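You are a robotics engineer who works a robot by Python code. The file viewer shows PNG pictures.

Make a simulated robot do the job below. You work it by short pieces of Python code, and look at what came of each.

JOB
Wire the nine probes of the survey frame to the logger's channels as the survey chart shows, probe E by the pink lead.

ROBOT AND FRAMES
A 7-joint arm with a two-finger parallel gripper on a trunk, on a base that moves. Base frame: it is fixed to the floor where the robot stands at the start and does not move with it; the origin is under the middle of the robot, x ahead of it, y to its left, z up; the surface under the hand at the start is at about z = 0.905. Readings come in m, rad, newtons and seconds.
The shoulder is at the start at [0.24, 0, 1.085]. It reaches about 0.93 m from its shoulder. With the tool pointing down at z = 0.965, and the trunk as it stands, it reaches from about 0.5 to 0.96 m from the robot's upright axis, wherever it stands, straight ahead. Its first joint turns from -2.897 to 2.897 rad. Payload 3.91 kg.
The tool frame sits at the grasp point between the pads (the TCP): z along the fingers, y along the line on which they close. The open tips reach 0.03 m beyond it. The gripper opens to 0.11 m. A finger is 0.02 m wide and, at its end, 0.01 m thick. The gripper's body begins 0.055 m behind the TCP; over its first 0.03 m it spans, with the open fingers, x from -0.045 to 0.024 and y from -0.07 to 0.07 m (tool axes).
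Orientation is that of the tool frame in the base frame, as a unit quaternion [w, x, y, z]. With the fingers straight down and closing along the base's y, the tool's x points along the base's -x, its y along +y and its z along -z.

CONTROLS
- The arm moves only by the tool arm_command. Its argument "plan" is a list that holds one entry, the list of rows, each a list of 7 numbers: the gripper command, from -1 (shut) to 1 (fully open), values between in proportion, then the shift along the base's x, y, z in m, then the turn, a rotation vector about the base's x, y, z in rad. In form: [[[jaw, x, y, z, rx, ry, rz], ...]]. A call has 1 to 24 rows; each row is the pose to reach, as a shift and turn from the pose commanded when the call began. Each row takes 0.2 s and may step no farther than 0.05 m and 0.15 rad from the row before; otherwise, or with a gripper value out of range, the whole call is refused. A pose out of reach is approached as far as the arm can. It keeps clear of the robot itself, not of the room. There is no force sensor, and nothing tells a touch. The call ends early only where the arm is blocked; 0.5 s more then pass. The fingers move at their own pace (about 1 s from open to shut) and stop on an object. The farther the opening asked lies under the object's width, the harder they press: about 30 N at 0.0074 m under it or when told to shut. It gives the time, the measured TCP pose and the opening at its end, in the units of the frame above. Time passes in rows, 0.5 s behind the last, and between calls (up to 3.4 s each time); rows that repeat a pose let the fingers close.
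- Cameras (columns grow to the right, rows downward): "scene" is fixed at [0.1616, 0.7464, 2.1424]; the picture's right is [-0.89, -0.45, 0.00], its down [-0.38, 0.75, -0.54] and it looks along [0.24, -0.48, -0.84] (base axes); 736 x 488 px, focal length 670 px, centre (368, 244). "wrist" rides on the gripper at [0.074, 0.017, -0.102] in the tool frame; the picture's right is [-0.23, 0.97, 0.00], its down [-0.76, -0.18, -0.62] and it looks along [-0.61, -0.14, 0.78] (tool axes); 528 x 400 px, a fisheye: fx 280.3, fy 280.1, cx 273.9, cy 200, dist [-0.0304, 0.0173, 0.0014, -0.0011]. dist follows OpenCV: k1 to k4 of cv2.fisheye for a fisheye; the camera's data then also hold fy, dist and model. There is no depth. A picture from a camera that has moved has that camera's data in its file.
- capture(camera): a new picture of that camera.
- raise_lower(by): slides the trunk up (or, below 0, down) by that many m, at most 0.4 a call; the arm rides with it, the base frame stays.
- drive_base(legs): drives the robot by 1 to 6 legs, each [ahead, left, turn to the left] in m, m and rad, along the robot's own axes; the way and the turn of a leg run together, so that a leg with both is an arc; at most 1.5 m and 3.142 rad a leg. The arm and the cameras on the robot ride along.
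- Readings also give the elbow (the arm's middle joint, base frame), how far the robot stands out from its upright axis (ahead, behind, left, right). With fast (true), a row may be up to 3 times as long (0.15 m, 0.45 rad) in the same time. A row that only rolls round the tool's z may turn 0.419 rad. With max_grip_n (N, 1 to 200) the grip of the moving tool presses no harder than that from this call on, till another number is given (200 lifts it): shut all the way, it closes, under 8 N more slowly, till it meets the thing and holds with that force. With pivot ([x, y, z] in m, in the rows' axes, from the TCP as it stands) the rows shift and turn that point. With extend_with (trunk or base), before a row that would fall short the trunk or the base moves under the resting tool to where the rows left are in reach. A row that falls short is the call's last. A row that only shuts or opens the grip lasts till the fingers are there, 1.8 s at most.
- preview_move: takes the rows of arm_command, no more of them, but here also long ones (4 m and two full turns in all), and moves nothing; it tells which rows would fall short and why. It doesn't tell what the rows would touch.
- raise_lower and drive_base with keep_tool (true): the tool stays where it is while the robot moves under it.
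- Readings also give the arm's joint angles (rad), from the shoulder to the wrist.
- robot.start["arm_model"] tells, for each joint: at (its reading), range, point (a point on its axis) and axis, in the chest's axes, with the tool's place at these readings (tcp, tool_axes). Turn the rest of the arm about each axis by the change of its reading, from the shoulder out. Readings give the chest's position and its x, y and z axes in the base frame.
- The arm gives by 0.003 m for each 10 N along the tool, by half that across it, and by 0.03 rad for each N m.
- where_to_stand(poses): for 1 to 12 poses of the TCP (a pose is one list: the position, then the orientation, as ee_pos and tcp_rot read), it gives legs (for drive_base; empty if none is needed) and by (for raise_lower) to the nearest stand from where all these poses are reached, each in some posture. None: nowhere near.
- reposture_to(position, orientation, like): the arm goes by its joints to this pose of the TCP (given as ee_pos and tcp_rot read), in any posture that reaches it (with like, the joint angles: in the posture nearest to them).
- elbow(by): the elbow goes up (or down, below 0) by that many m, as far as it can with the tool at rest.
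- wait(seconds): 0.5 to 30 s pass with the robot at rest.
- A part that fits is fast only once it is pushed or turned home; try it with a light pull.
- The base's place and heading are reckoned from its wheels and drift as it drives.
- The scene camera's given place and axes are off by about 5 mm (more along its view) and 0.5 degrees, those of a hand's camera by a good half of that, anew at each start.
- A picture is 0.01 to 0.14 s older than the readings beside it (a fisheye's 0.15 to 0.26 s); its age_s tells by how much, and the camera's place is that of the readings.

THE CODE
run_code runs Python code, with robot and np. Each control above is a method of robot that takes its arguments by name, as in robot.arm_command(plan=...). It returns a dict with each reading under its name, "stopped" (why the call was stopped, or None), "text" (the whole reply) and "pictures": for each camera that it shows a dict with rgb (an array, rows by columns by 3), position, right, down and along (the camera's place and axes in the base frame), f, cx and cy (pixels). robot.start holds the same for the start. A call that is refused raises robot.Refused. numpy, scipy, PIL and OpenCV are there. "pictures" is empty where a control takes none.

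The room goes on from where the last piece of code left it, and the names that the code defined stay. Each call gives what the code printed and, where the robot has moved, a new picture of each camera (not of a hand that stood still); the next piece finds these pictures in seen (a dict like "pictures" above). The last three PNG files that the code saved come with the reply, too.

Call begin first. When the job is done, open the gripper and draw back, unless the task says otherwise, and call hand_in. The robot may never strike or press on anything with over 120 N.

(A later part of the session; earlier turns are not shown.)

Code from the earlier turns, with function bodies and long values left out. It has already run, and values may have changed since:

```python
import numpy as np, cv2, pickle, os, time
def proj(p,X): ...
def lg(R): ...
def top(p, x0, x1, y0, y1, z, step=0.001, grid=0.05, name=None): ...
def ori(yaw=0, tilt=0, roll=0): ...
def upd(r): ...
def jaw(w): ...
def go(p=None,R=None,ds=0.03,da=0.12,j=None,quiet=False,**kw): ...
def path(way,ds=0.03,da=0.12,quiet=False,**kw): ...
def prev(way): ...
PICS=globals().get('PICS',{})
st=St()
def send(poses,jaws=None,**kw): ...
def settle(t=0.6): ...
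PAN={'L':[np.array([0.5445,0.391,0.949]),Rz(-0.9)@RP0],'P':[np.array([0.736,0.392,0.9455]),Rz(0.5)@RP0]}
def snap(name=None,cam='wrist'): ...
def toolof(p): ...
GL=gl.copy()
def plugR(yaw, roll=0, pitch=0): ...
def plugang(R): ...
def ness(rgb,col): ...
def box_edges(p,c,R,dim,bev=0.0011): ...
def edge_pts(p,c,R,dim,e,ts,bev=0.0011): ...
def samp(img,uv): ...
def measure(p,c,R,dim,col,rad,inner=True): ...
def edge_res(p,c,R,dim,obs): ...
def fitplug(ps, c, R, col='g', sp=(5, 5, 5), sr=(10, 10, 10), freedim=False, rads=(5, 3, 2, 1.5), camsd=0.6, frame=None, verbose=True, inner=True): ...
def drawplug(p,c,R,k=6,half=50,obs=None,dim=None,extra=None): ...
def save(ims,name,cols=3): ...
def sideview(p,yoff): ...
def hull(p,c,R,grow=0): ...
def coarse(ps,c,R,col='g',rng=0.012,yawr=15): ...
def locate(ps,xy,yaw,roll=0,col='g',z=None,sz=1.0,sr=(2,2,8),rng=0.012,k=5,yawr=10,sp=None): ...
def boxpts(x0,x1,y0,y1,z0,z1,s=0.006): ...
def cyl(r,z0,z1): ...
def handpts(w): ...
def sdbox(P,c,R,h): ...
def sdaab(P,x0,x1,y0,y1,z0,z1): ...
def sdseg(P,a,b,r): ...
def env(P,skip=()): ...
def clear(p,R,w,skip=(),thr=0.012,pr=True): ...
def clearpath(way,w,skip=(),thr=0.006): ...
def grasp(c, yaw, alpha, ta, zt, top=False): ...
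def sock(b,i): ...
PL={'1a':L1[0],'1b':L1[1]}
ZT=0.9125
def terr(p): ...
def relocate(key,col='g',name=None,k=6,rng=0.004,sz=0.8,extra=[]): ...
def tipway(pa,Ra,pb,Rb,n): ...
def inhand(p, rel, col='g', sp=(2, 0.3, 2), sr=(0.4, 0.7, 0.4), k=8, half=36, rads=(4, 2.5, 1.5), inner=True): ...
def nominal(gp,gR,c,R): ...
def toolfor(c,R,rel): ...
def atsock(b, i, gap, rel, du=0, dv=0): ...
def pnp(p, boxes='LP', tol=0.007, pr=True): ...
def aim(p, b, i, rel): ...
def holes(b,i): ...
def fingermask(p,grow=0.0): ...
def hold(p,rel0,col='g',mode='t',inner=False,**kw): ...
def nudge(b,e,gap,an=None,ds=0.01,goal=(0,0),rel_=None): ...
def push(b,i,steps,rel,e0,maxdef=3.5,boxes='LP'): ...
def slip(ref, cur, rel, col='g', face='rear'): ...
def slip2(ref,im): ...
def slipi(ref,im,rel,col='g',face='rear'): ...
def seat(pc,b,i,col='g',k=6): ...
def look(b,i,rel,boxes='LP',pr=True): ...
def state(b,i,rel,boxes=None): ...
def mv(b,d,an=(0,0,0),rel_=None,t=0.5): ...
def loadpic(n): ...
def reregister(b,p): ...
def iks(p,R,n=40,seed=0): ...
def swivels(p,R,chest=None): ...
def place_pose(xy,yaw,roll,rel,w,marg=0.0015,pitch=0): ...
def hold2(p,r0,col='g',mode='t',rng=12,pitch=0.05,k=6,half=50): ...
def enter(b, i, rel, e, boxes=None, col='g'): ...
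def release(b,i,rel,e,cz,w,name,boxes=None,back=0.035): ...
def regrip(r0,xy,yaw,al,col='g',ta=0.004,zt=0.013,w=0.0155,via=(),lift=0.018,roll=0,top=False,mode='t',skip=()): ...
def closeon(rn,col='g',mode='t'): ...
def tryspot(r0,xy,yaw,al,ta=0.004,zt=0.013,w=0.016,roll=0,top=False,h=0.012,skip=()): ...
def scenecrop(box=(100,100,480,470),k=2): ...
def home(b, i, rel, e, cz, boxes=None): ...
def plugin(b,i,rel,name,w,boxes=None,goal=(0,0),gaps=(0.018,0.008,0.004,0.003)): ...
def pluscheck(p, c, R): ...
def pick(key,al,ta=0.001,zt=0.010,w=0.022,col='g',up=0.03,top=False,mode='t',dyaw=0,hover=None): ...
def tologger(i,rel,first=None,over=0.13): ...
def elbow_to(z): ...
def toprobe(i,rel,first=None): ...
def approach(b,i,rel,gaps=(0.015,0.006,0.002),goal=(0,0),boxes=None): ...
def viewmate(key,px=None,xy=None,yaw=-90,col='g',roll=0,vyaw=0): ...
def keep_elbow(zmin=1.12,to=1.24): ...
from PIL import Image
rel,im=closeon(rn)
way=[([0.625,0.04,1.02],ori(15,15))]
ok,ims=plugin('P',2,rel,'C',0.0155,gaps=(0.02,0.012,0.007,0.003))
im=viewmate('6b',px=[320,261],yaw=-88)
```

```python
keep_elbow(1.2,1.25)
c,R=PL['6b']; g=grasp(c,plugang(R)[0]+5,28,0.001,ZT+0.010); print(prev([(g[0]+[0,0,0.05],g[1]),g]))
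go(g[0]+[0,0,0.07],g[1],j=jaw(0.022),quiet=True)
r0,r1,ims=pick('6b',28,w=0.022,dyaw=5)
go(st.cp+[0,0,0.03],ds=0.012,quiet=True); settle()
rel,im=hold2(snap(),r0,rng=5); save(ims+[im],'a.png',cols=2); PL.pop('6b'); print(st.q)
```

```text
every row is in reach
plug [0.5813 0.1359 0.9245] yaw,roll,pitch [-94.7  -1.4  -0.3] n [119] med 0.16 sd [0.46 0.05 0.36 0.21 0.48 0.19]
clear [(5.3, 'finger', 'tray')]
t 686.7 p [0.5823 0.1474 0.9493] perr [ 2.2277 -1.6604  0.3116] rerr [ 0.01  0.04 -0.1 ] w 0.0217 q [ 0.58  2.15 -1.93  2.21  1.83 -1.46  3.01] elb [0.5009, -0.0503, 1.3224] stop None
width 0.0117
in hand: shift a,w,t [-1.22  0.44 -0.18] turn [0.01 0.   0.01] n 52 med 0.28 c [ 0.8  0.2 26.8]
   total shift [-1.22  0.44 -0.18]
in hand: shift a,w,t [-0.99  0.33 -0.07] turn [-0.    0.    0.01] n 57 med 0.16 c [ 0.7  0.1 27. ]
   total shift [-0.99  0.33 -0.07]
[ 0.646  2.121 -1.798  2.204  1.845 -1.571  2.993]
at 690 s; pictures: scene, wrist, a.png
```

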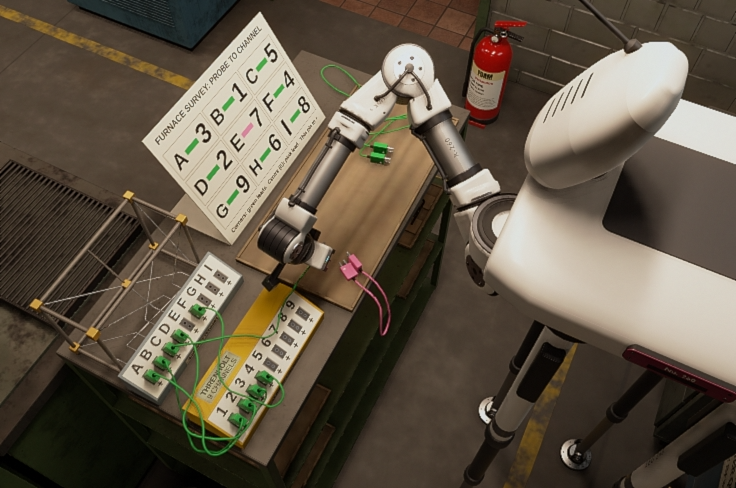

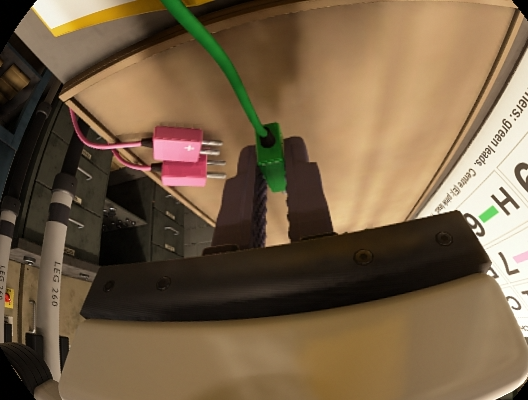

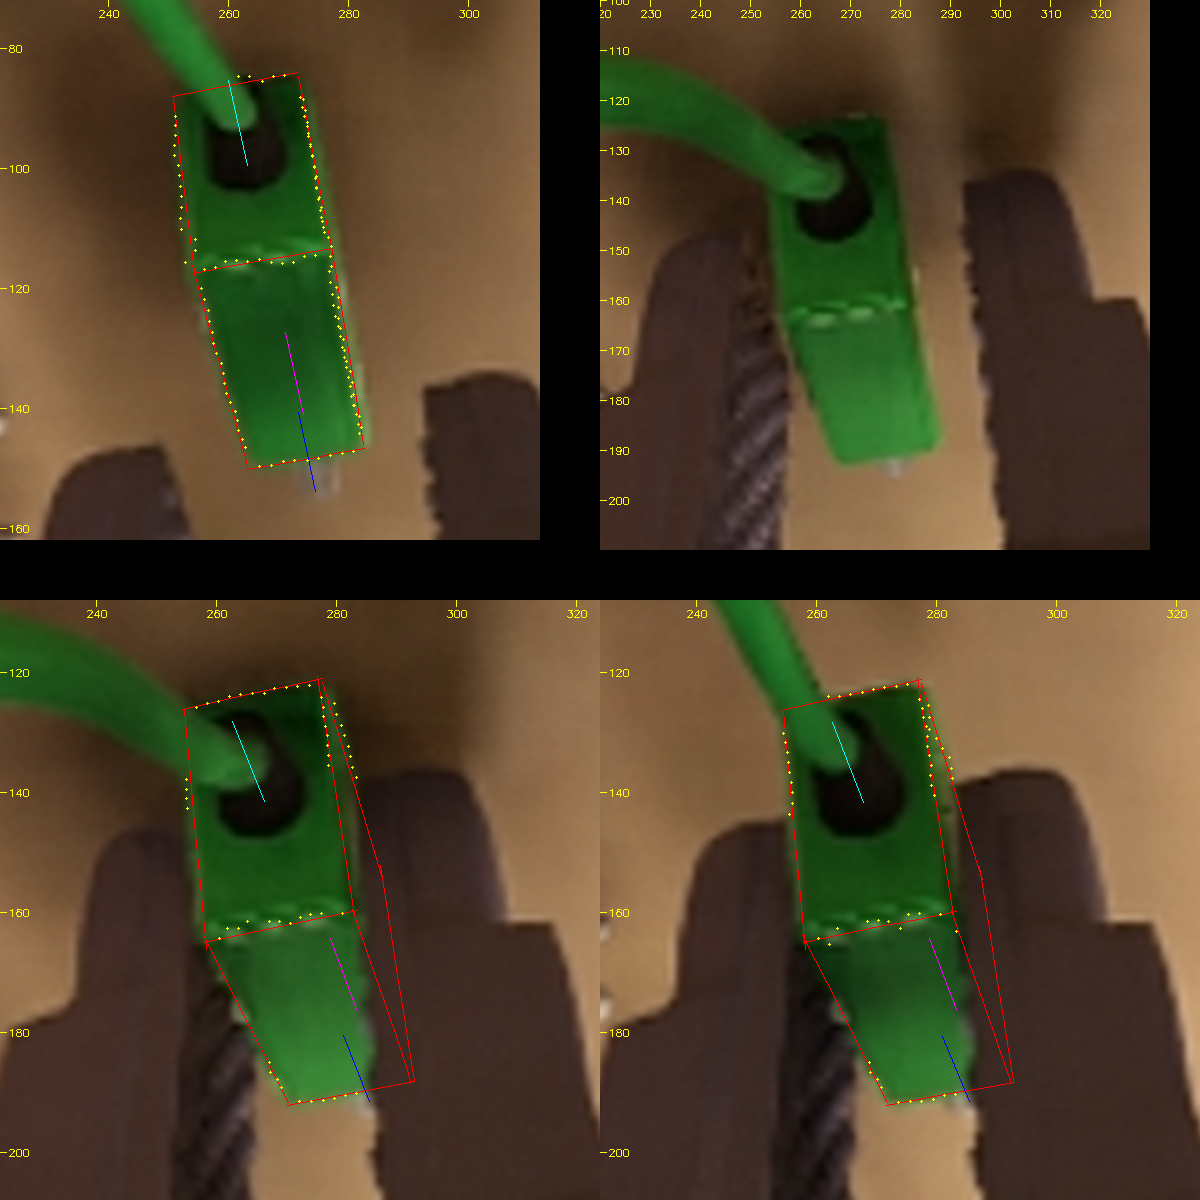

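```python
pc,e,an=tologger(4,rel,first=([0.585,0.19,1.07],ori(-75,10)),over=0.17)
```

```text
path clear {}
clear [(5.3, 'finger', 'logger'), (5.4, 'finger', 'ch4')]
t 698.5 p [0.5207 0.3875 1.0455] perr [ 3.2693 -1.1221  0.1201] rerr [0.02 0.35 0.05] w 0.0117 q [ 0.24  1.55 -1.34  1.78  2.18 -1.77  1.68] elb [0.584, 0.0364, 1.1373] stop None
pnp n 4 med 0.06 max 0.1 corr [ 0.88  0.65 -1.35  0.04  0.01  0.03] sd [0.49 0.66 1.24]
pins at u,v,n [ 2.   -0.32 48.09] turn [-0.15  0.13 -0.19]
at 699 s; pictures: scene, wrist
```

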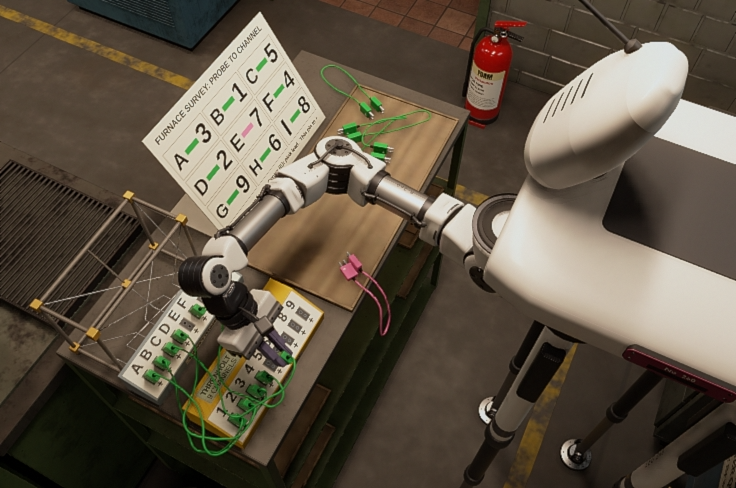

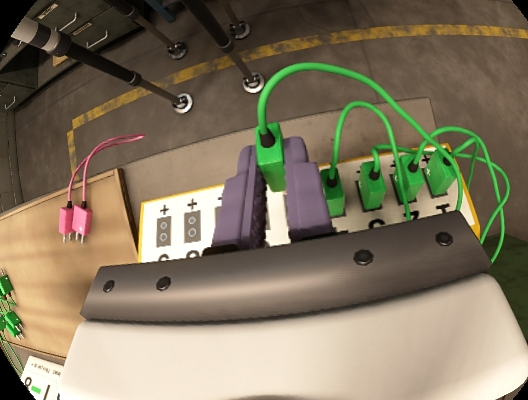

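```python
keep_elbow(1.2,1.24)
pc,e=approach('L',4,rel,gaps=(0.02,0.012,0.007,0.003),goal=(-0.3,-0.2),boxes='L')
tp,tR=toolof(pc); im=drawplug(pc,tp+tR@rel[0],tR@rel[1],5,75,extra=holes('L',4)); Image.fromarray(im).save('a.png')
```

```text
elbow [0.5677, 0.0285, 1.2389] None q [ 0.27  1.86 -1.59  1.78  2.41 -1.54  1.48]
pins at u,v,n [ 1.83 -0.31 48.27] turn [-0.18  0.16 -0.16]
pins at u,v,n [ 0.41  0.33 20.44] turn [-0.09  0.21 -0.32]
pins at u,v,n [-0.74 -0.17 11.38] turn [-0.11  0.17 -0.16]
pins at u,v,n [-0.26 -0.15  7.61] turn [-0.08  0.22 -0.16]
pnp n 7 med 0.1 max 0.17 corr [ 0.34  1.63 -0.45  0.08  0.02  0.  ] sd [0.2  0.26 0.28]
pins at u,v,n [ 0.08 -0.07  2.64] turn [-0.13  0.19 -0.12]
at 706 s; pictures: scene, wrist, a.png
```

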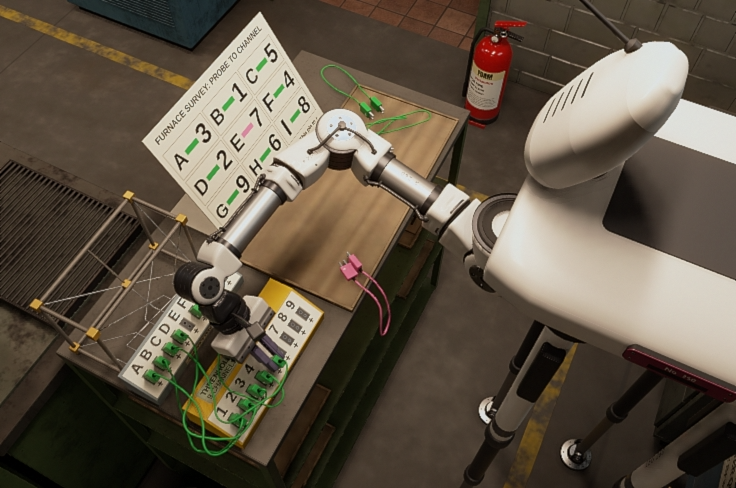

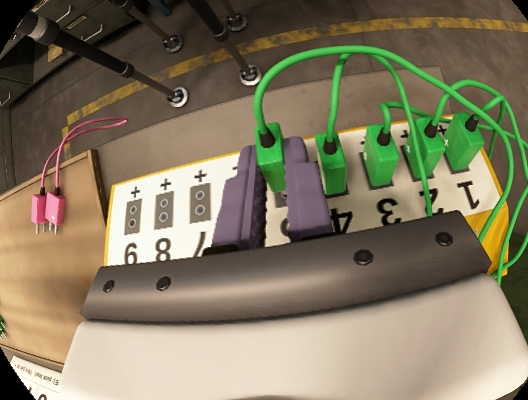

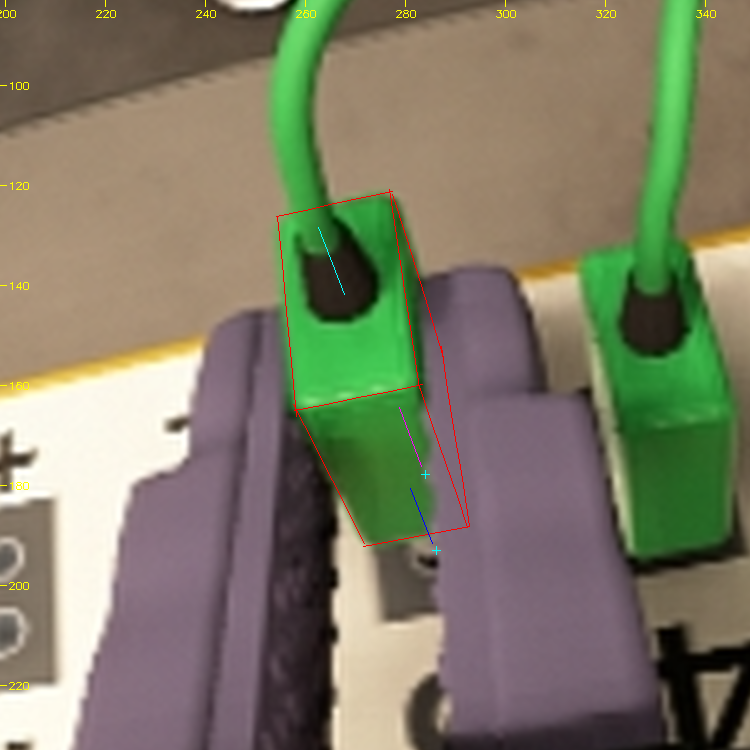

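```python
def finish(b,i,rel,e,name,w,boxes=None):
    e,pc,ims,cz=enter(b,i,rel,e,boxes); plugin.state=(e,cz)
    if e[2]-cz>2.8: print('BINDS EARLY'); return False,ims
    e,pc,cz=home(b,i,rel,e,cz,boxes); plugin.state=(e,cz)
    tp,tR=toolof(pc); im2=drawplug(pc,tp+tR@rel[0],tR@rel[1],5,60)
    if not -18<e[2]<-12.8: print('ODD DEPTH'); return False,[im2]
    pc=release(b,i,rel,e,cz,w,name,boxes)
    return True,[im2,seat(pc,b,i,'p' if name in('E','ch7') else 'g')]
ok,ims=finish('L',4,rel,e,'ch5',0.0165); print(ok); save(ims,'a.png')
```

```text
cmd -0.2 at [ 0.09 -0.51 -0.09] turn [-0.05  0.25 -0.19] lag 0.15 w 0.0116 meas n -1.5
cmd -3.1 at [-0.38 -0.15 -2.76] turn [-0.11  0.19 -0.17] lag 0.36 w 0.0116 meas n -1.2
cmd -6.0 at [-0.4  -0.02 -5.18] turn [ 0.06  0.41 -0.18] lag 0.82 w 0.0116 meas n -0.6
cmd -8.5 at [-0.2  -0.   -8.31] turn [-0.05  0.41 -0.15] lag 0.19 w 0.0116 meas n -1.8
cmd -11.0 at [-0.37 -0.13 -9.45] turn [-0.16  0.42 -0.04] lag 1.55 w 0.0116 meas n 0.1
cmd -13.5 at [ -0.44  -0.1  -10.89] turn [ 0.07  0.26 -0.02] lag 2.61 w 0.0116 meas n 2.3
cmd -16.0 at [ -0.42  -0.18 -14.18] turn [ 0.    0.27 -0.02] lag 1.82 w 0.0116 meas n -0.4
cmd -18.5 at [ -0.52  -0.15 -15.58] turn [ 0.02  0.49 -0.04] lag 2.92 w 0.0116 meas n 1.4
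cmd -21.0 at [ -0.54  -0.13 -15.6 ] turn [-0.07  0.53  0.02] lag 5.40 w 0.0116 meas n 3.9
cmd -23.0 at [ -0.53  -0.12 -15.59] turn [ 0.06  0.57 -0.02] lag 7.41 w 0.0116 meas n 5.9
cmd -14.3 at [ -0.41  -0.13 -15.5 ] turn [ 0.11 -0.1  -0.2 ] lag -1.21 w 0.0116 meas n -2.5
cmd -15.6 at [ -0.43  -0.15 -15.51] turn [ 0.04 -0.06 -0.11] lag 0.08 w 0.0116 meas n -1.2
open 0.017
pnp n 10 med 0.12 max 1.63 corr [-0.42  0.92  0.25 -0.02  0.04  0.01] sd [0.28 0.34 0.3 ]
seat L 4 out by mm 0.5 n 85
True
at 722 s; pictures: scene, wrist, a.png
```

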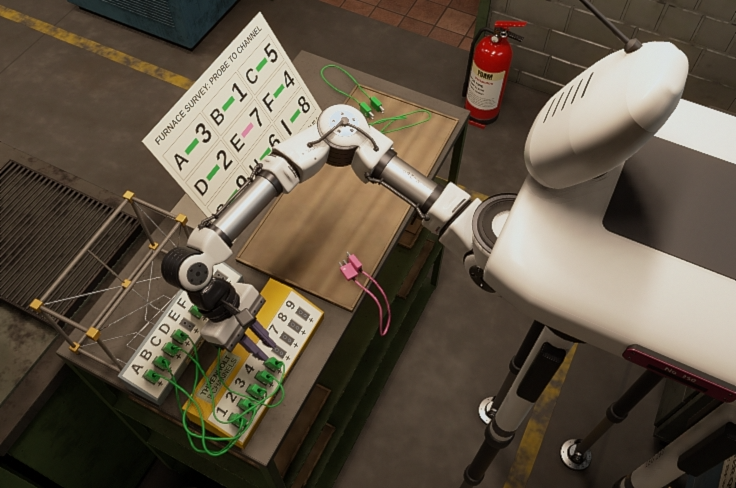

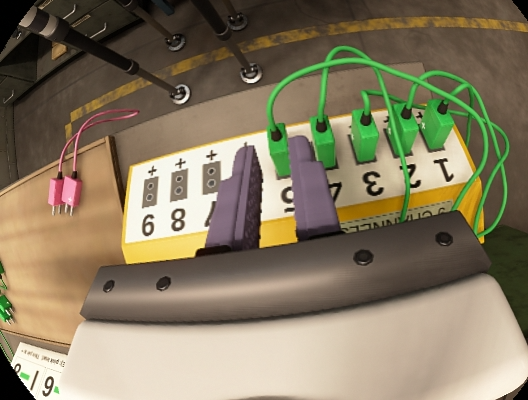

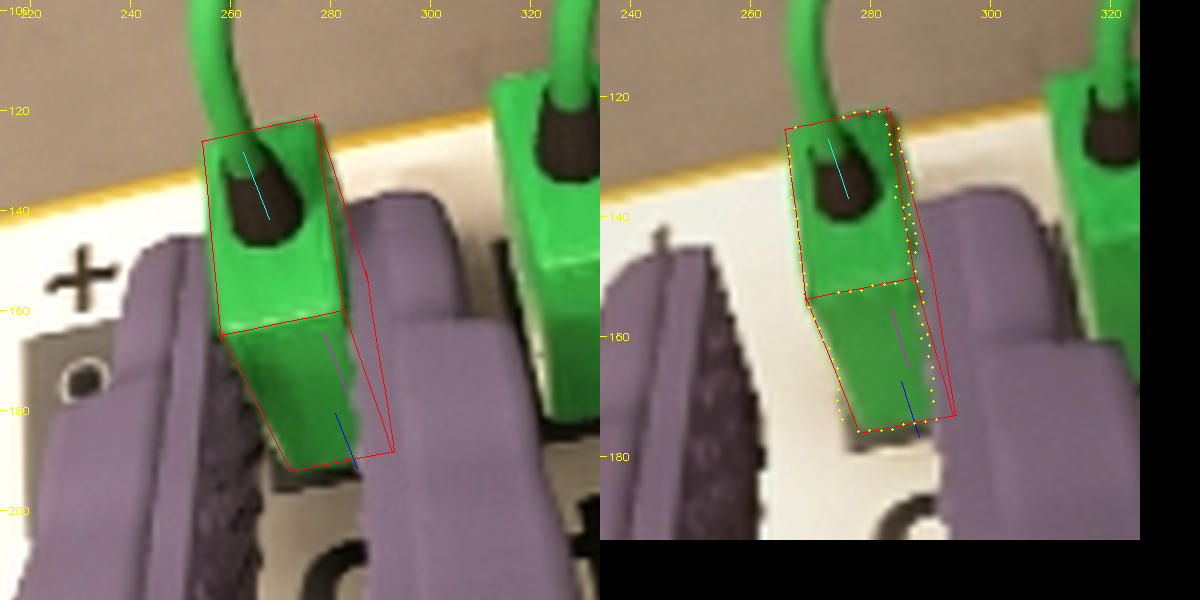

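```python
import glob,os
import re
src={f:open(f).read() for f in glob.glob('lib*.py')}
def getsrc(name):
    for f in sorted(src,key=lambda s:int(re.sub(r'\D','',s) or 0)):
        for m in re.finditer(r'^def %s\(.*?(?=^\S)'%name,src[f]+'\n#',re.S|re.M): print('#',f); print(m.group(0))
for n in ('pnp','holes','sock','aim','snap','proj','samp','fix','camR','toolof','marks','findmarks','rectify','top','clear','clearpath','handpts','atsock'): getsrc(n)
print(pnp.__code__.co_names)
```

```text
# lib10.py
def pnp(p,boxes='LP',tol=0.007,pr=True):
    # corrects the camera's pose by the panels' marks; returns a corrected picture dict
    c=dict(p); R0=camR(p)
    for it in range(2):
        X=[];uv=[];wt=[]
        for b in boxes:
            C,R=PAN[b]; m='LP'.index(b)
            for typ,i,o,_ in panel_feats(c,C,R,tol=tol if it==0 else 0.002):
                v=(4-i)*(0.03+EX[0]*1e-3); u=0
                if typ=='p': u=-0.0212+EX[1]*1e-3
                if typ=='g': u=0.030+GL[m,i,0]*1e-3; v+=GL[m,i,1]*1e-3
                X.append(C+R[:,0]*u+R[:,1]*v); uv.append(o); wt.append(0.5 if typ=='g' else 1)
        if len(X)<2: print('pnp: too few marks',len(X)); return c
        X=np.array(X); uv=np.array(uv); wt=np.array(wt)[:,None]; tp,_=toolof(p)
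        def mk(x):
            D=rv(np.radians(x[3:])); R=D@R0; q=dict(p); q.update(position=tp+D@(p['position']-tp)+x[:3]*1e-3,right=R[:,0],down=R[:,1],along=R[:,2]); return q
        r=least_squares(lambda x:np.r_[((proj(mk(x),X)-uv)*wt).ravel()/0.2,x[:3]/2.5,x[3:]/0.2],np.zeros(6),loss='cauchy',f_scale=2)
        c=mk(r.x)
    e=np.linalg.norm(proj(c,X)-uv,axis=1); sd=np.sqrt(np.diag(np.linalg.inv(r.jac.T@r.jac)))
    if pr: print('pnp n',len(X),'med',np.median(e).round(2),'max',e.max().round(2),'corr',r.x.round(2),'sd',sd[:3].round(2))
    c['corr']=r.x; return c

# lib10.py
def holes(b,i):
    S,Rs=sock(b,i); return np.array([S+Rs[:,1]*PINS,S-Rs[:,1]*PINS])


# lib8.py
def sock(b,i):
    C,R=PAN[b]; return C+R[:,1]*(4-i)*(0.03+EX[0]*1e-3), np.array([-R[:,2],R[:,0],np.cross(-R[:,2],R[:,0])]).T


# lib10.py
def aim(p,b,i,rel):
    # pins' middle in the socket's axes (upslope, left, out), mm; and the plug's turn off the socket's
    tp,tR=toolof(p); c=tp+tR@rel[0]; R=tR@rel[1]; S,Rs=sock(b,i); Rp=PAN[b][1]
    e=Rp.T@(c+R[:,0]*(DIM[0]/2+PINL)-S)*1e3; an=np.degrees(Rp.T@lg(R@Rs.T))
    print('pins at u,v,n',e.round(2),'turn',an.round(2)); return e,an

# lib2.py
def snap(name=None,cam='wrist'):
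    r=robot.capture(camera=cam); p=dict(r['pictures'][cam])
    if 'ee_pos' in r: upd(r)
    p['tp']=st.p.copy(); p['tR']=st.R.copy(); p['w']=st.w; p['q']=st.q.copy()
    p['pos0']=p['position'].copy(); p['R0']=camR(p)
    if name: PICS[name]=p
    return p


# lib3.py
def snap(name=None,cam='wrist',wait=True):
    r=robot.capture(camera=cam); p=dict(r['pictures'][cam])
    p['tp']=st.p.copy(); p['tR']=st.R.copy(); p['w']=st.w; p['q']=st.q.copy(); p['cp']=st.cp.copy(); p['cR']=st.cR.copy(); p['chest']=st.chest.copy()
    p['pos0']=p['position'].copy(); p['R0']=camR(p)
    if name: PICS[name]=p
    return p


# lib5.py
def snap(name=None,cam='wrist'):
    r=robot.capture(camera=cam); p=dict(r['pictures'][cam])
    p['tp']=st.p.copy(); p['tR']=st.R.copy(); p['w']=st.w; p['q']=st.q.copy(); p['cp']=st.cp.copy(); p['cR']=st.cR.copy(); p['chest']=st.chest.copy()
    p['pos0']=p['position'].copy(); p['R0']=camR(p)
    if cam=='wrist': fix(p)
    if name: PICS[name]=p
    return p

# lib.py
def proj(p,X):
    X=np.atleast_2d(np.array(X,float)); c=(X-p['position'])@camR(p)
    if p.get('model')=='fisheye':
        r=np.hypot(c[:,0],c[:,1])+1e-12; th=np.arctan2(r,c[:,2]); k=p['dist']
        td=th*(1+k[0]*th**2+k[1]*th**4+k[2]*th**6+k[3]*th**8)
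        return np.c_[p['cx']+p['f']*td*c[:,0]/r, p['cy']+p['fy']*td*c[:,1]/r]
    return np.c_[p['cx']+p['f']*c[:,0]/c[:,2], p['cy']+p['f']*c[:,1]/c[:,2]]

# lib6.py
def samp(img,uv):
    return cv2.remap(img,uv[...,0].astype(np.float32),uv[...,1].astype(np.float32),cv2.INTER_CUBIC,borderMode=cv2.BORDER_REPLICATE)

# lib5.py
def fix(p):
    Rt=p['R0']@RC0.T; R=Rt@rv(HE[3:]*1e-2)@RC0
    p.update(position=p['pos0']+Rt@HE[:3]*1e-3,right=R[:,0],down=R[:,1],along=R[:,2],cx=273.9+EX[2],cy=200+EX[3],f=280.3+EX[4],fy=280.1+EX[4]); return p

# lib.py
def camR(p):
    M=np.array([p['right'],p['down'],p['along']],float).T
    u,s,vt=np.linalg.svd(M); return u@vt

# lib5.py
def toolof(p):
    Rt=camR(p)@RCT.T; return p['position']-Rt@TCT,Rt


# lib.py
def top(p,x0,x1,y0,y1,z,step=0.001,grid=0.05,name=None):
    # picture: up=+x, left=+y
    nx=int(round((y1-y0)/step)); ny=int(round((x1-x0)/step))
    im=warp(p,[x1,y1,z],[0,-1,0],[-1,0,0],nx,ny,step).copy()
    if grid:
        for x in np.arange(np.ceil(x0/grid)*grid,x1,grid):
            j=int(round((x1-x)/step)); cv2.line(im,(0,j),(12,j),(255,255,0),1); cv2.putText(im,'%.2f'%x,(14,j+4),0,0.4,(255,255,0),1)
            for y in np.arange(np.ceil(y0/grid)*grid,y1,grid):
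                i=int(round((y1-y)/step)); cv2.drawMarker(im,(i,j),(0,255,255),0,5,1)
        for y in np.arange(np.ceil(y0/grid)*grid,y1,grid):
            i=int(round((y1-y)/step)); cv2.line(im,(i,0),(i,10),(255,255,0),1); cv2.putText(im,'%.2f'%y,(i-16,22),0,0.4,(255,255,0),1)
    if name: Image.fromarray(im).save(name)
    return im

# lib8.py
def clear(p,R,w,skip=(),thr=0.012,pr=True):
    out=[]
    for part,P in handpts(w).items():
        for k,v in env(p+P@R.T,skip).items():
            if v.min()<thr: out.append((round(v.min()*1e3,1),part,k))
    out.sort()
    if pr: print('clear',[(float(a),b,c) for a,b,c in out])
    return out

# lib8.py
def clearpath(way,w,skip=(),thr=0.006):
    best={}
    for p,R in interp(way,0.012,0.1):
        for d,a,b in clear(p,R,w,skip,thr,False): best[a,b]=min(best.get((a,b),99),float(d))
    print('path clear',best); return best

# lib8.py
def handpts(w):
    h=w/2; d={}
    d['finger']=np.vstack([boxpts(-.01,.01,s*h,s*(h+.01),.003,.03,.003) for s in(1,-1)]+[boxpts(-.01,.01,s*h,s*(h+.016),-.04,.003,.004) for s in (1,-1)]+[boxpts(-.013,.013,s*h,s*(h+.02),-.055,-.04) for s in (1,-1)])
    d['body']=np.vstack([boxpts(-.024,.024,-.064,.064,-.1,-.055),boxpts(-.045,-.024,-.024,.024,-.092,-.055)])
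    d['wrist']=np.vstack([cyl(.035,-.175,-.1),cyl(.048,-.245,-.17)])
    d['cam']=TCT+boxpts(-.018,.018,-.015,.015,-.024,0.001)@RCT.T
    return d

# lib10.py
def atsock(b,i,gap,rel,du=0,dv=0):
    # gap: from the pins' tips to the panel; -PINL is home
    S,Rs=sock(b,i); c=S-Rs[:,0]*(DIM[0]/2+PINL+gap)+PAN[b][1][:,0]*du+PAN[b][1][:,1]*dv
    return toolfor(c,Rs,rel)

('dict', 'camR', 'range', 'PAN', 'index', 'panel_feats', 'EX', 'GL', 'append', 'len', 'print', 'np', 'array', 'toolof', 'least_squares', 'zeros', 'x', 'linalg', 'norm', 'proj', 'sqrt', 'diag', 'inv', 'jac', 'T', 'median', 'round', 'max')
at 722 s; pictures: none, as the robot has not moved
```

```python
for n in ('panel_feats','warp'): getsrc(n)
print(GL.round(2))
def rect(p,b,step=0.0003,U=(-0.04,0.05),V=(-0.15,0.15)):
    C,R=PAN[b]; u=np.arange(U[1],U[0],-step); v=np.arange(V[1],V[0],-step)
    X=C+u[:,None,None]*R[:,0]+v[None,:,None]*R[:,1]
    uv=proj(p,X.reshape(-1,3)).reshape(len(u),len(v),2); return samp(p['rgb'],uv)
pcur=pnp(snap(),'L')
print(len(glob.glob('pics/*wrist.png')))
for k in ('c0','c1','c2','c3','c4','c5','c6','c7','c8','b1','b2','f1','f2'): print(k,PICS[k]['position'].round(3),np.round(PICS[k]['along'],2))
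Image.fromarray(rect(pcur,'L')).save('a.png')
```

```text
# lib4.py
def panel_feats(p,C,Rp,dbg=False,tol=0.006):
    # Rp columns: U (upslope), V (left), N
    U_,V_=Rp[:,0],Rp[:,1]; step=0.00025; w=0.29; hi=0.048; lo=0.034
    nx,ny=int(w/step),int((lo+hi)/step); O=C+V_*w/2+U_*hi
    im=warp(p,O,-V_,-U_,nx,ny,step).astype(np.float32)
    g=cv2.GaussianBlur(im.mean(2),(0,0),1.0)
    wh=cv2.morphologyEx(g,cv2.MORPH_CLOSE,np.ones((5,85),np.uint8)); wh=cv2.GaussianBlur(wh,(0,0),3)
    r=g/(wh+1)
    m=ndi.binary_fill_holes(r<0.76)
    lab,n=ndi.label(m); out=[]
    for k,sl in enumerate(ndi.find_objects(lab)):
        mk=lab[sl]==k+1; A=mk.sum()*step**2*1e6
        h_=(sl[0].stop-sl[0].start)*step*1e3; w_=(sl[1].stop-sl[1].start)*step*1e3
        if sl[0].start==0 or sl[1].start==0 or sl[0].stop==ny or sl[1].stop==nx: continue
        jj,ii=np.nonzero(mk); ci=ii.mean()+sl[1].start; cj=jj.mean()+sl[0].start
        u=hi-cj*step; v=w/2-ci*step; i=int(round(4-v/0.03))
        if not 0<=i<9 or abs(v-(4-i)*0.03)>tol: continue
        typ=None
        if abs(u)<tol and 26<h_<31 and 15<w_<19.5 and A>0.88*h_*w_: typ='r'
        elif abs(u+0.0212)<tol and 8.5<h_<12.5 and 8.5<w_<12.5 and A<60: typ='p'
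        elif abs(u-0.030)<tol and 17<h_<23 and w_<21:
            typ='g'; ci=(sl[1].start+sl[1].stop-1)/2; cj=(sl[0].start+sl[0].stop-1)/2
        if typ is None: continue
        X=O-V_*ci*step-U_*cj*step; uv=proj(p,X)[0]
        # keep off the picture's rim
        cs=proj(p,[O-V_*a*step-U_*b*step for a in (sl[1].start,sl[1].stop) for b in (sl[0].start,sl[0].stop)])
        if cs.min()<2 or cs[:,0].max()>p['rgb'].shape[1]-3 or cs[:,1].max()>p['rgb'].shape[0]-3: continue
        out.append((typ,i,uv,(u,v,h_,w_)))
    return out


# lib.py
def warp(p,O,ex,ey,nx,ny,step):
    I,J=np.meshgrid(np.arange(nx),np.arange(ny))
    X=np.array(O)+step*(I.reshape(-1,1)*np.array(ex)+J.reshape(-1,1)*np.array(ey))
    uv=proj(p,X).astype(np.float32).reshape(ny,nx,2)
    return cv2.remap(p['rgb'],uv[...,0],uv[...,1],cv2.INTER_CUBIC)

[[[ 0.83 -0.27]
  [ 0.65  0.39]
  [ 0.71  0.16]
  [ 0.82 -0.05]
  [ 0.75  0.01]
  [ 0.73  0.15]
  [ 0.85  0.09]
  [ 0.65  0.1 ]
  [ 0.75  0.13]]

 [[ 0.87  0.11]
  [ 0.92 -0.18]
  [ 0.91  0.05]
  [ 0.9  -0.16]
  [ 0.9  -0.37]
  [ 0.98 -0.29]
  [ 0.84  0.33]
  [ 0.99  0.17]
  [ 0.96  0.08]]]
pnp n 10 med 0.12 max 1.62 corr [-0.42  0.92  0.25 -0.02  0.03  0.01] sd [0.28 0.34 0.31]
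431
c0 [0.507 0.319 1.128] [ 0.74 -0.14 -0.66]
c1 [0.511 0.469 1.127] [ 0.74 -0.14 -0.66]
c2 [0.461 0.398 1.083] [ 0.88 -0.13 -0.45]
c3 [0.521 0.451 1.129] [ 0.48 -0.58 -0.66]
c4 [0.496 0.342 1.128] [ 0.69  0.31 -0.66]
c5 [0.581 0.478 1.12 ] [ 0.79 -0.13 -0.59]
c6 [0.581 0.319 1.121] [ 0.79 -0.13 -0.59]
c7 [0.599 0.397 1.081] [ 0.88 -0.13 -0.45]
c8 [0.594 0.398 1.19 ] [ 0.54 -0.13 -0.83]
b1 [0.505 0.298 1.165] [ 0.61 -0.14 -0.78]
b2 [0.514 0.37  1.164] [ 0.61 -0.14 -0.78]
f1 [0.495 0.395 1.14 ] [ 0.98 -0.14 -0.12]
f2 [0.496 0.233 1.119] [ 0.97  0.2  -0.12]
at 722 s; pictures: a.png
```

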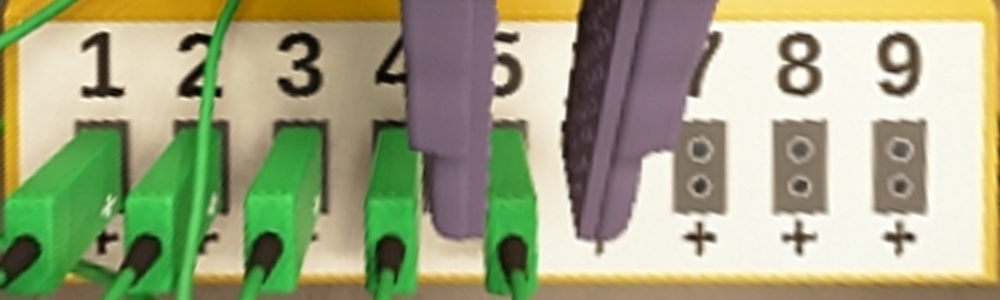

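```python
path([(st.cp-st.cR[:,2]*0.03+[0,0,0.03],st.cR),([0.58,0.25,1.11],ori(0,0)),([0.62,-0.02,1.09],ori(0,0)),([0.66,-0.24,1.07],ori(0,0))],ds=0.035,j=jaw(0.09))
settle(); p=snap('rest')
im=top(p,0.47,0.80,-0.45,-0.10,ZT+0.008,step=0.0004); Image.fromarray(im).save('a.png')
```

```text
t 726.8 p [ 0.6632 -0.2408  1.0698] perr [ 3.2 -0.8 -0.2] rerr [ 0.    0.11 -0.23] w 0.017 q [ 1.43  1.74 -1.39  1.54  1.74 -1.76  0.15] elb [0.3106, -0.2581, 1.2028] stop None
at 727 s; pictures: scene, wrist, a.png
```

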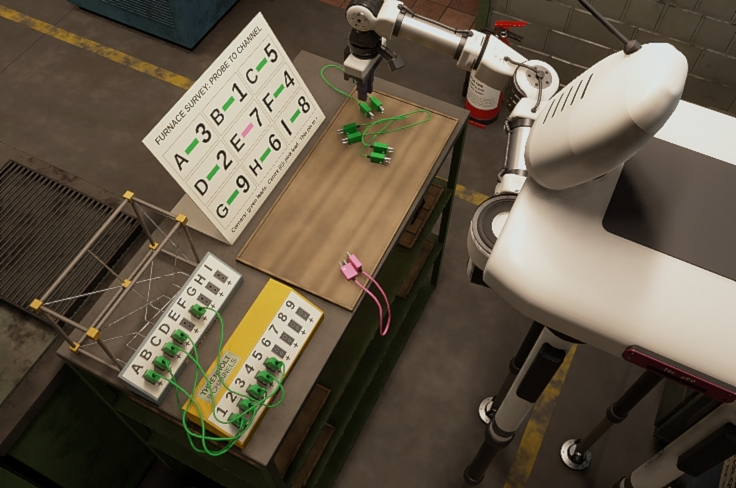

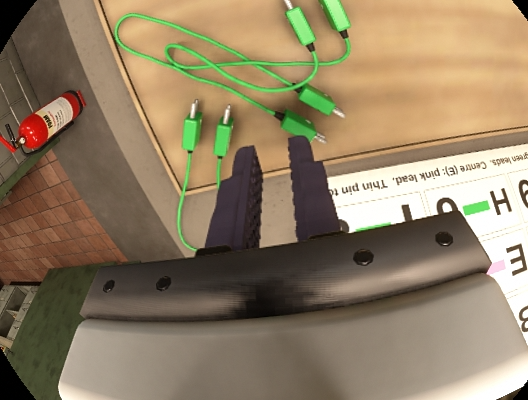

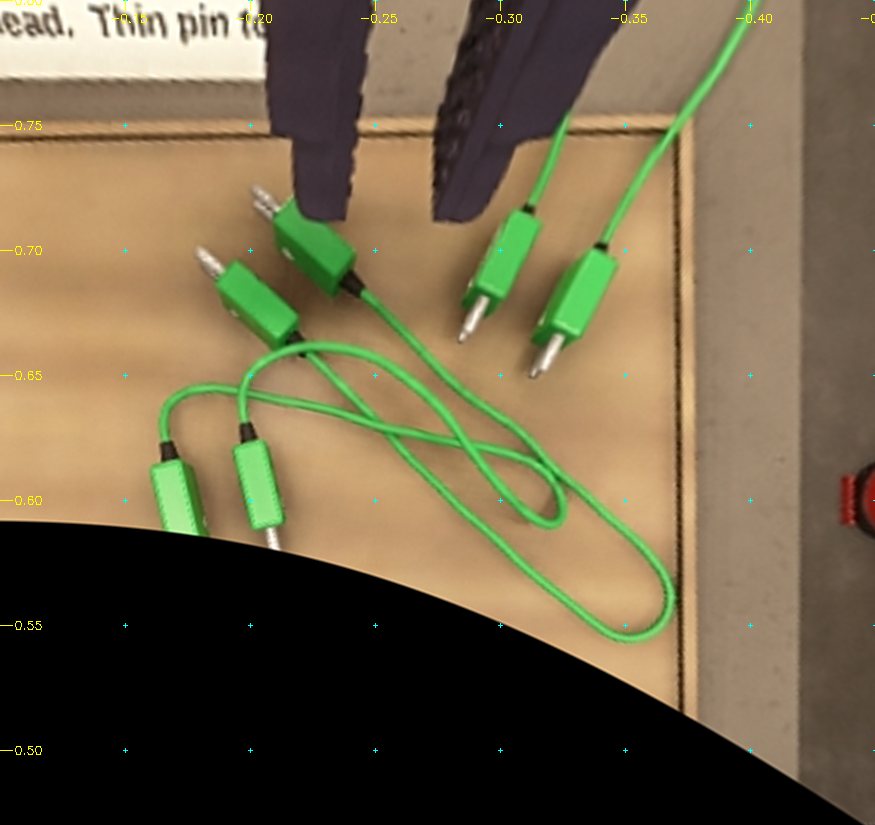

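```python
go([0.635,-0.235,0.99],ori(0,0),j=jaw(0.11),quiet=True); settle(); p=snap('rest2')
im=top(p,0.57,0.69,-0.35,-0.15,ZT+0.006,step=0.00015,grid=0); Image.fromarray(im).save('a.png')
```

```text
at 729 s; pictures: scene, wrist, a.png
```

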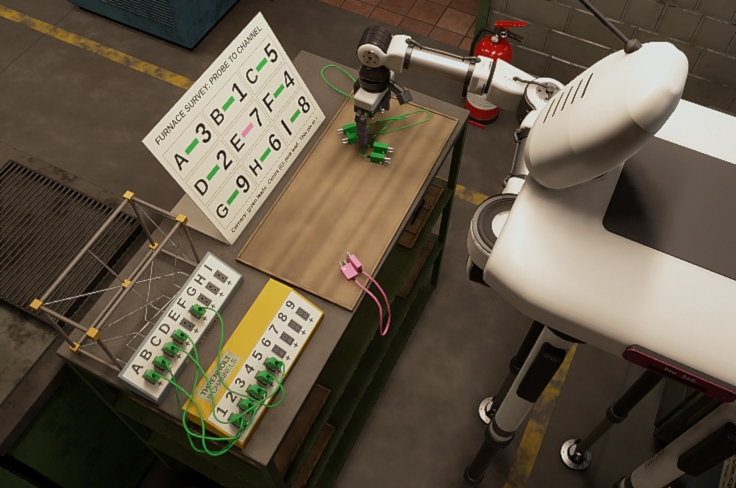

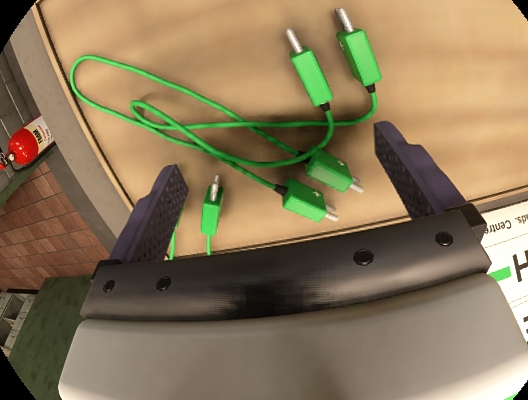

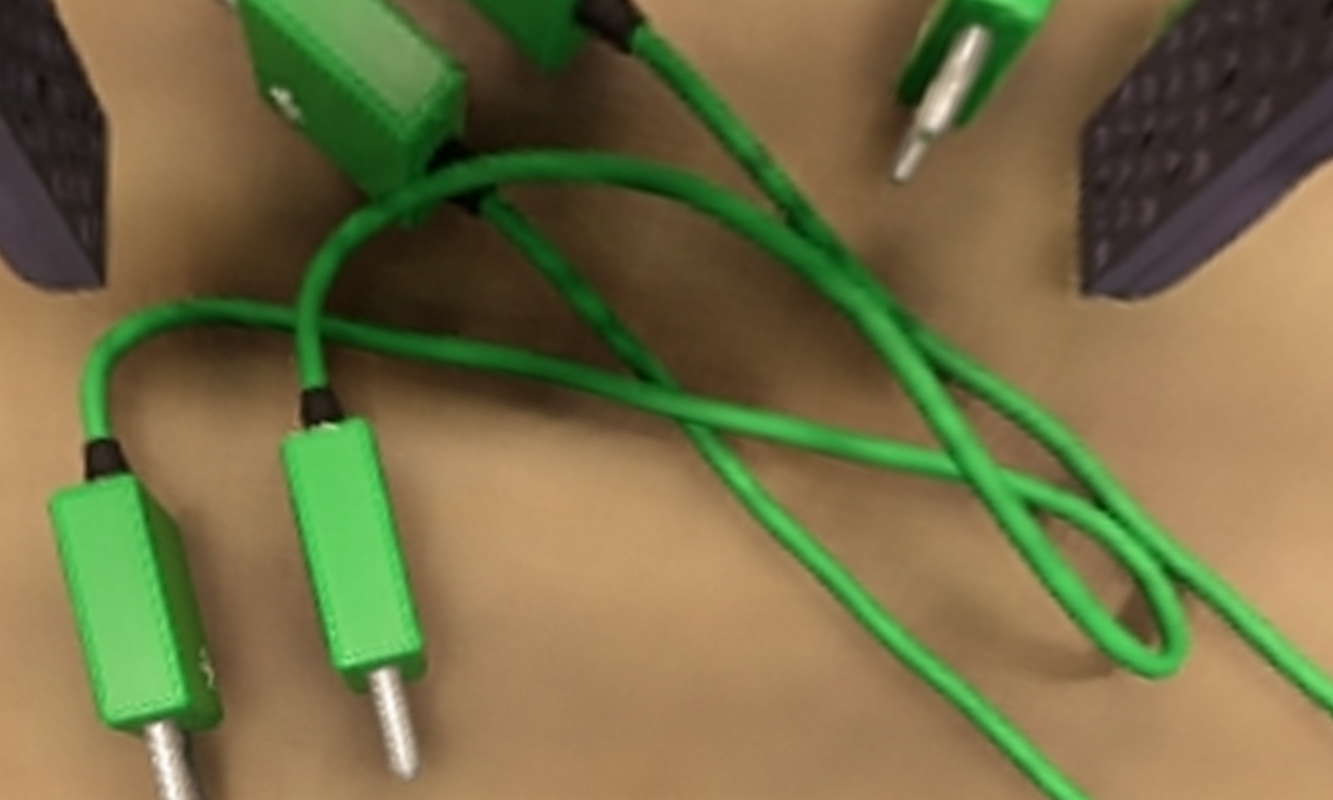

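```python
for k in ('7a','7b','8a','8b'):
    c,R=PL[k]; c2,R2,im=locate([p],c[:2],plugang(R)[0],0,'g',rng=0.006,yawr=8,sr=(4,6,8),sz=2,k=6); pluscheck(p,c2,R2); print(k,(c2-c).round(4))
c,R=PL['7a']; yaw=plugang(R)[0]%360; print(yaw)
go([0.60,-0.173,1.03],ori(0,0),j=jaw(0.022),quiet=True); print(st.q,st.r['elbow'])
g=grasp(c,yaw,0,0.002,ZT+0.008)
way=[([0.60,-0.173,1.03],ori(y_,0)) for y_ in (60,120,170)]+[(g[0]+[0,0,0.03],g[1]),g]
print(prev(way))
```

```text
plug [ 0.5959 -0.1735  0.9271] yaw,roll,pitch [-166.5    1.5   -0.2] n [115] med 0.17 sd [0.14 0.11 0.47 0.24 0.44 0.24]
plus: thin side 87 thick side 36 (view 13 deg) OK
7a [-0.0018 -0.0007  0.0022]
plug [ 0.6035 -0.2045  0.9261] yaw,roll,pitch [-166.6    0.3   -0.7] n [84] med 0.22 sd [0.17 0.1  0.61 0.53 0.53 0.29]
plus: thin side 67 thick side 55 (view 1 deg) FLIPPED?
7b [-0.0014 -0.0005  0.0025]
plug [ 0.672  -0.2036  0.9266] yaw,roll,pitch [46.1 -0.6 -1. ] n [93] med 0.19 sd [0.32 0.24 0.58 0.38 0.57 0.38]
plus: thin side 114 thick side 29 (view 20 deg) OK
8a [-0.0022  0.0006  0.0028]
plug [ 0.6957 -0.2252  0.9268] yaw,roll,pitch [47.1  0.6  1.4] n [93] med 0.14 sd [0.29 0.32 0.52 0.41 0.56 0.44]
plus: thin side 122 thick side 30 (view 29 deg) OK
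8b [-0.0025  0.0007  0.0028]
192.56860330753315
[ 1.583  1.695 -1.393  1.927  1.745 -1.693  0.368] [0.2569, -0.2686, 1.1871]
would fall short: row 7, 8 (row 7: the arm would meet the robot's body; short by 0.002 m and 0.209 rad; another posture of the arm reaches the last pose; with extend_with the robot looks for a place from which the rows are in reach)
at 730 s; pictures: scene, wrist
```

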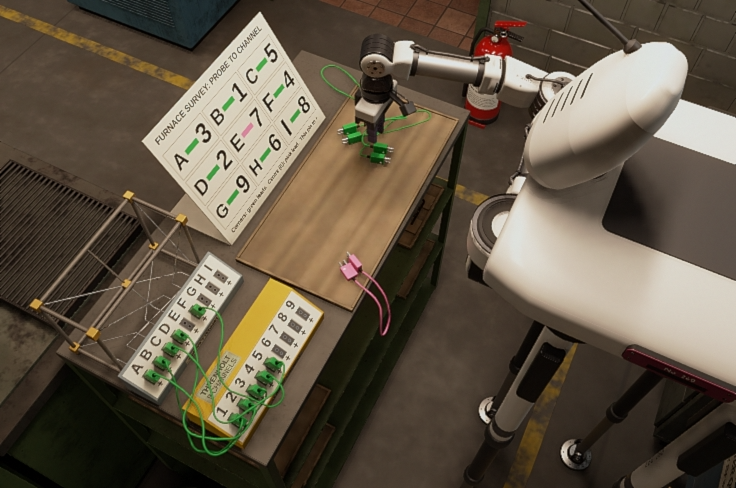

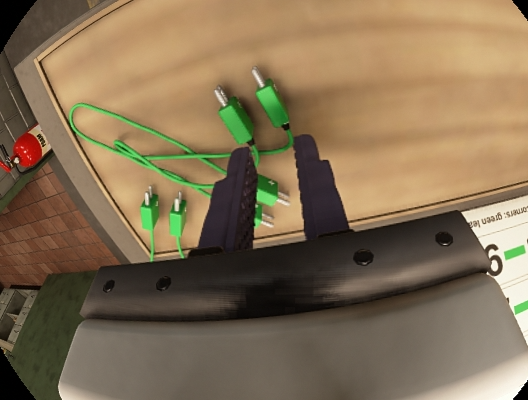

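```python
for n in ('sync','upd','elbow_to','go','path','prev','relocate','terr','grasp','ori'): getsrc(n)
r=robot.drive_base(legs=[[0,-0.09,0]],keep_tool=True); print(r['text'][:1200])
```

```text
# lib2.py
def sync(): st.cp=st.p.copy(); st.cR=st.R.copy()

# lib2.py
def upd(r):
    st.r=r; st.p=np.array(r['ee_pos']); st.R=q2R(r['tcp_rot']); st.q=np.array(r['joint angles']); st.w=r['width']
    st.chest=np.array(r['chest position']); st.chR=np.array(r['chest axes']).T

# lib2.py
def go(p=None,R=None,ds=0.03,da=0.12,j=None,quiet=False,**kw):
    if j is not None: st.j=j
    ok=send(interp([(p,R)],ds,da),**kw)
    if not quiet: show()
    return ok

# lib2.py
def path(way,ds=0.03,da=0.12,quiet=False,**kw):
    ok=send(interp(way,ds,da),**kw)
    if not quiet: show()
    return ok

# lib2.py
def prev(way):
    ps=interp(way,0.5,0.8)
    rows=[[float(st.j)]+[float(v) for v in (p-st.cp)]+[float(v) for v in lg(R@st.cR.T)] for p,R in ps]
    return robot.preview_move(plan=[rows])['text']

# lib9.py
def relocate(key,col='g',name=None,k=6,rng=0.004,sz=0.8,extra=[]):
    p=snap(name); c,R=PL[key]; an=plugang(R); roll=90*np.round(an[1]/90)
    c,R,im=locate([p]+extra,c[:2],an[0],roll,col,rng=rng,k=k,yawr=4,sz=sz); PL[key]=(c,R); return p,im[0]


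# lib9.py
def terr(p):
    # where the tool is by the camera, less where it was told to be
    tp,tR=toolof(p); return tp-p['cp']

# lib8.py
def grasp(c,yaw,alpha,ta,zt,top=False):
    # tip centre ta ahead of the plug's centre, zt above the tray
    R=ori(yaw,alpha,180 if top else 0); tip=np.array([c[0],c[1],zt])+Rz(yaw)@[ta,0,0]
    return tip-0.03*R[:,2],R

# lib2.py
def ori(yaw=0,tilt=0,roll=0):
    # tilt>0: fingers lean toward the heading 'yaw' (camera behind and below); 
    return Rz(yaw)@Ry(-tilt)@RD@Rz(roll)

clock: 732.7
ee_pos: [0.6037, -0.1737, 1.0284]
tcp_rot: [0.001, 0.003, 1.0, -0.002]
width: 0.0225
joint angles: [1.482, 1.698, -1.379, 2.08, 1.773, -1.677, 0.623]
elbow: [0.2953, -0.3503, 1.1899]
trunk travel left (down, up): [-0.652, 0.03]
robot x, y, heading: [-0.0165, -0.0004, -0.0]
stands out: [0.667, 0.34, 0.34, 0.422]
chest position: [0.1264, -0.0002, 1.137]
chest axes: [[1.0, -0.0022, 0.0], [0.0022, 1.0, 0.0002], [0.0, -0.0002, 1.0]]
at 733 s; pictures: scene, wrist
```

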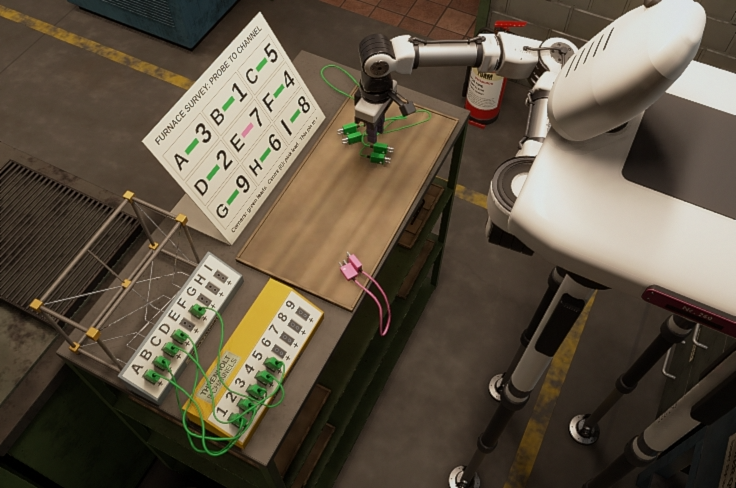

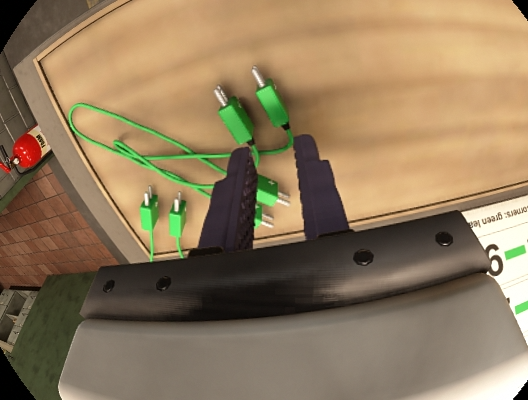

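```python
upd(r); old=(st.cp.copy(),st.cR.copy()); pm=st.p.copy()
send([(st.cp,st.cR)]*2); print(pm,st.p,old[0],np.degrees(lg(st.R@st.cR.T)))
print(prev(way))
p=snap()
for k in ('7a','7b','8a'):
    c,R=PL[k]; c2,R2,im=locate([p],c[:2],plugang(R)[0],0,'g',rng=0.008,yawr=8,sr=(4,6,8),sz=2,k=6); print(k,(c2-c).round(4))
```

```text
[ 0.6037 -0.1737  1.0284] [ 0.6037 -0.1734  1.0284] [ 0.6   -0.173  1.03 ] [-0.2292 -0.1146 -0.3438]
would fall short: row 7, 8 (row 7: the arm would meet the robot's body; short by 0.004 m and 0.471 rad; another posture of the arm reaches the last pose; with extend_with the robot looks for a place from which the rows are in reach)
plug [ 0.5965 -0.1748  0.9275] yaw,roll,pitch [-167.6   -0.2   -0. ] n [86] med 0.19 sd [0.28 0.15 0.87 0.34 0.71 0.36]
7a [-0.0012 -0.0021  0.0026]
plug [ 0.6037 -0.2058  0.9277] yaw,roll,pitch [-166.7   -0.3   -0.1] n [85] med 0.17 sd [0.26 0.26 0.8  0.37 0.68 0.4 ]
7b [-0.0013 -0.0018  0.004 ]
plug [ 0.6853 -0.1939  0.925 ] yaw,roll,pitch [47.3 -0.5 -0.4] n [37] med 0.19 sd [0.72 0.98 1.61 0.87 1.05 1.48]
8a [0.011  0.0103 0.0012]
at 733 s; pictures: scene, wrist
```

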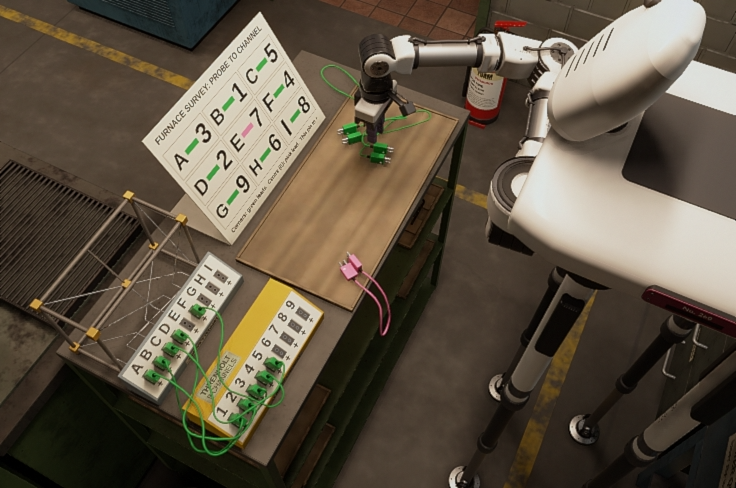

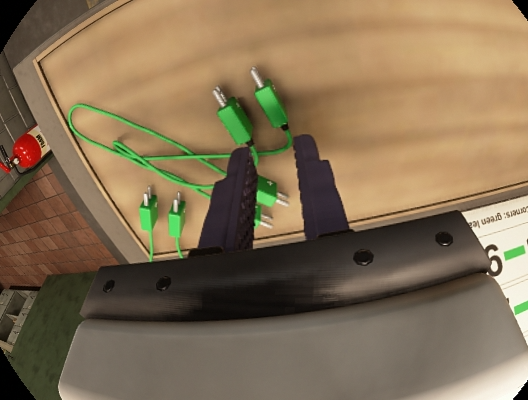

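```python
path([([0.60,-0.173,1.03],ori(y_,0)) for y_ in (50,100)],da=0.14)
c,R=PL['7a']; c=c+[-0.0012,-0.002,0]; PL['7a']=(c,R)
g=grasp(c,yaw,0,0.002,ZT+0.008)
t=prev([([0.60,-0.173,1.03],ori(170,0)),(g[0]+[0,0,0.03],g[1]),g]); print(t)
if 'every' in t:
    go([0.60,-0.173,1.03],ori(180,0),da=0.14)
    r0,r1,ims=pick('7a',0,ta=0.002,zt=0.008); save(ims,'a.png')
```

```text
t 736.4 p [ 0.6042 -0.1738  1.0289] perr [ 4.2 -0.8 -1.1] rerr [ 0.01 -0.16  0.07] w 0.0225 q [ 1.47  1.63 -1.34  2.08  1.74 -1.74 -1.12] elb [0.2966, -0.3523, 1.167] stop None
every row is in reach
t 739.0 p [ 0.6045 -0.1739  1.0298] perr [ 4.5 -0.9 -0.2] rerr [-0.    0.11  0.  ] w 0.0225 q [ 1.47  1.66 -1.35  2.07  1.76 -1.72 -2.52] elb [0.2943, -0.3509, 1.176] stop None
plug [ 0.5967 -0.1729  0.9255] yaw,roll,pitch [-166.7    1.4    0.6] n [92] med 0.21 sd [0.24 0.07 0.46 0.23 0.64 0.23]
clear [(4.8, 'finger', '7b')]
t 742.0 p [ 0.5964 -0.1747  0.9484] perr [ 2.8569 -0.4284 -2.1   ] rerr [ 0.1   0.13 -0.31] w 0.0225 q [ 1.5   1.58 -1.49  2.13  1.62 -1.64 -2.74] elb [0.2837, -0.3571, 1.1287] stop None
width 0.0118
in hand: shift a,w,t [-1.8   1.9   0.01] turn [-0.  0.  0.] n 48 med 0.18 c [ 0.8 -0.  24.1]
   total shift [1.2  1.9  0.01]
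at 744 s; pictures: scene, wrist, a.png
```

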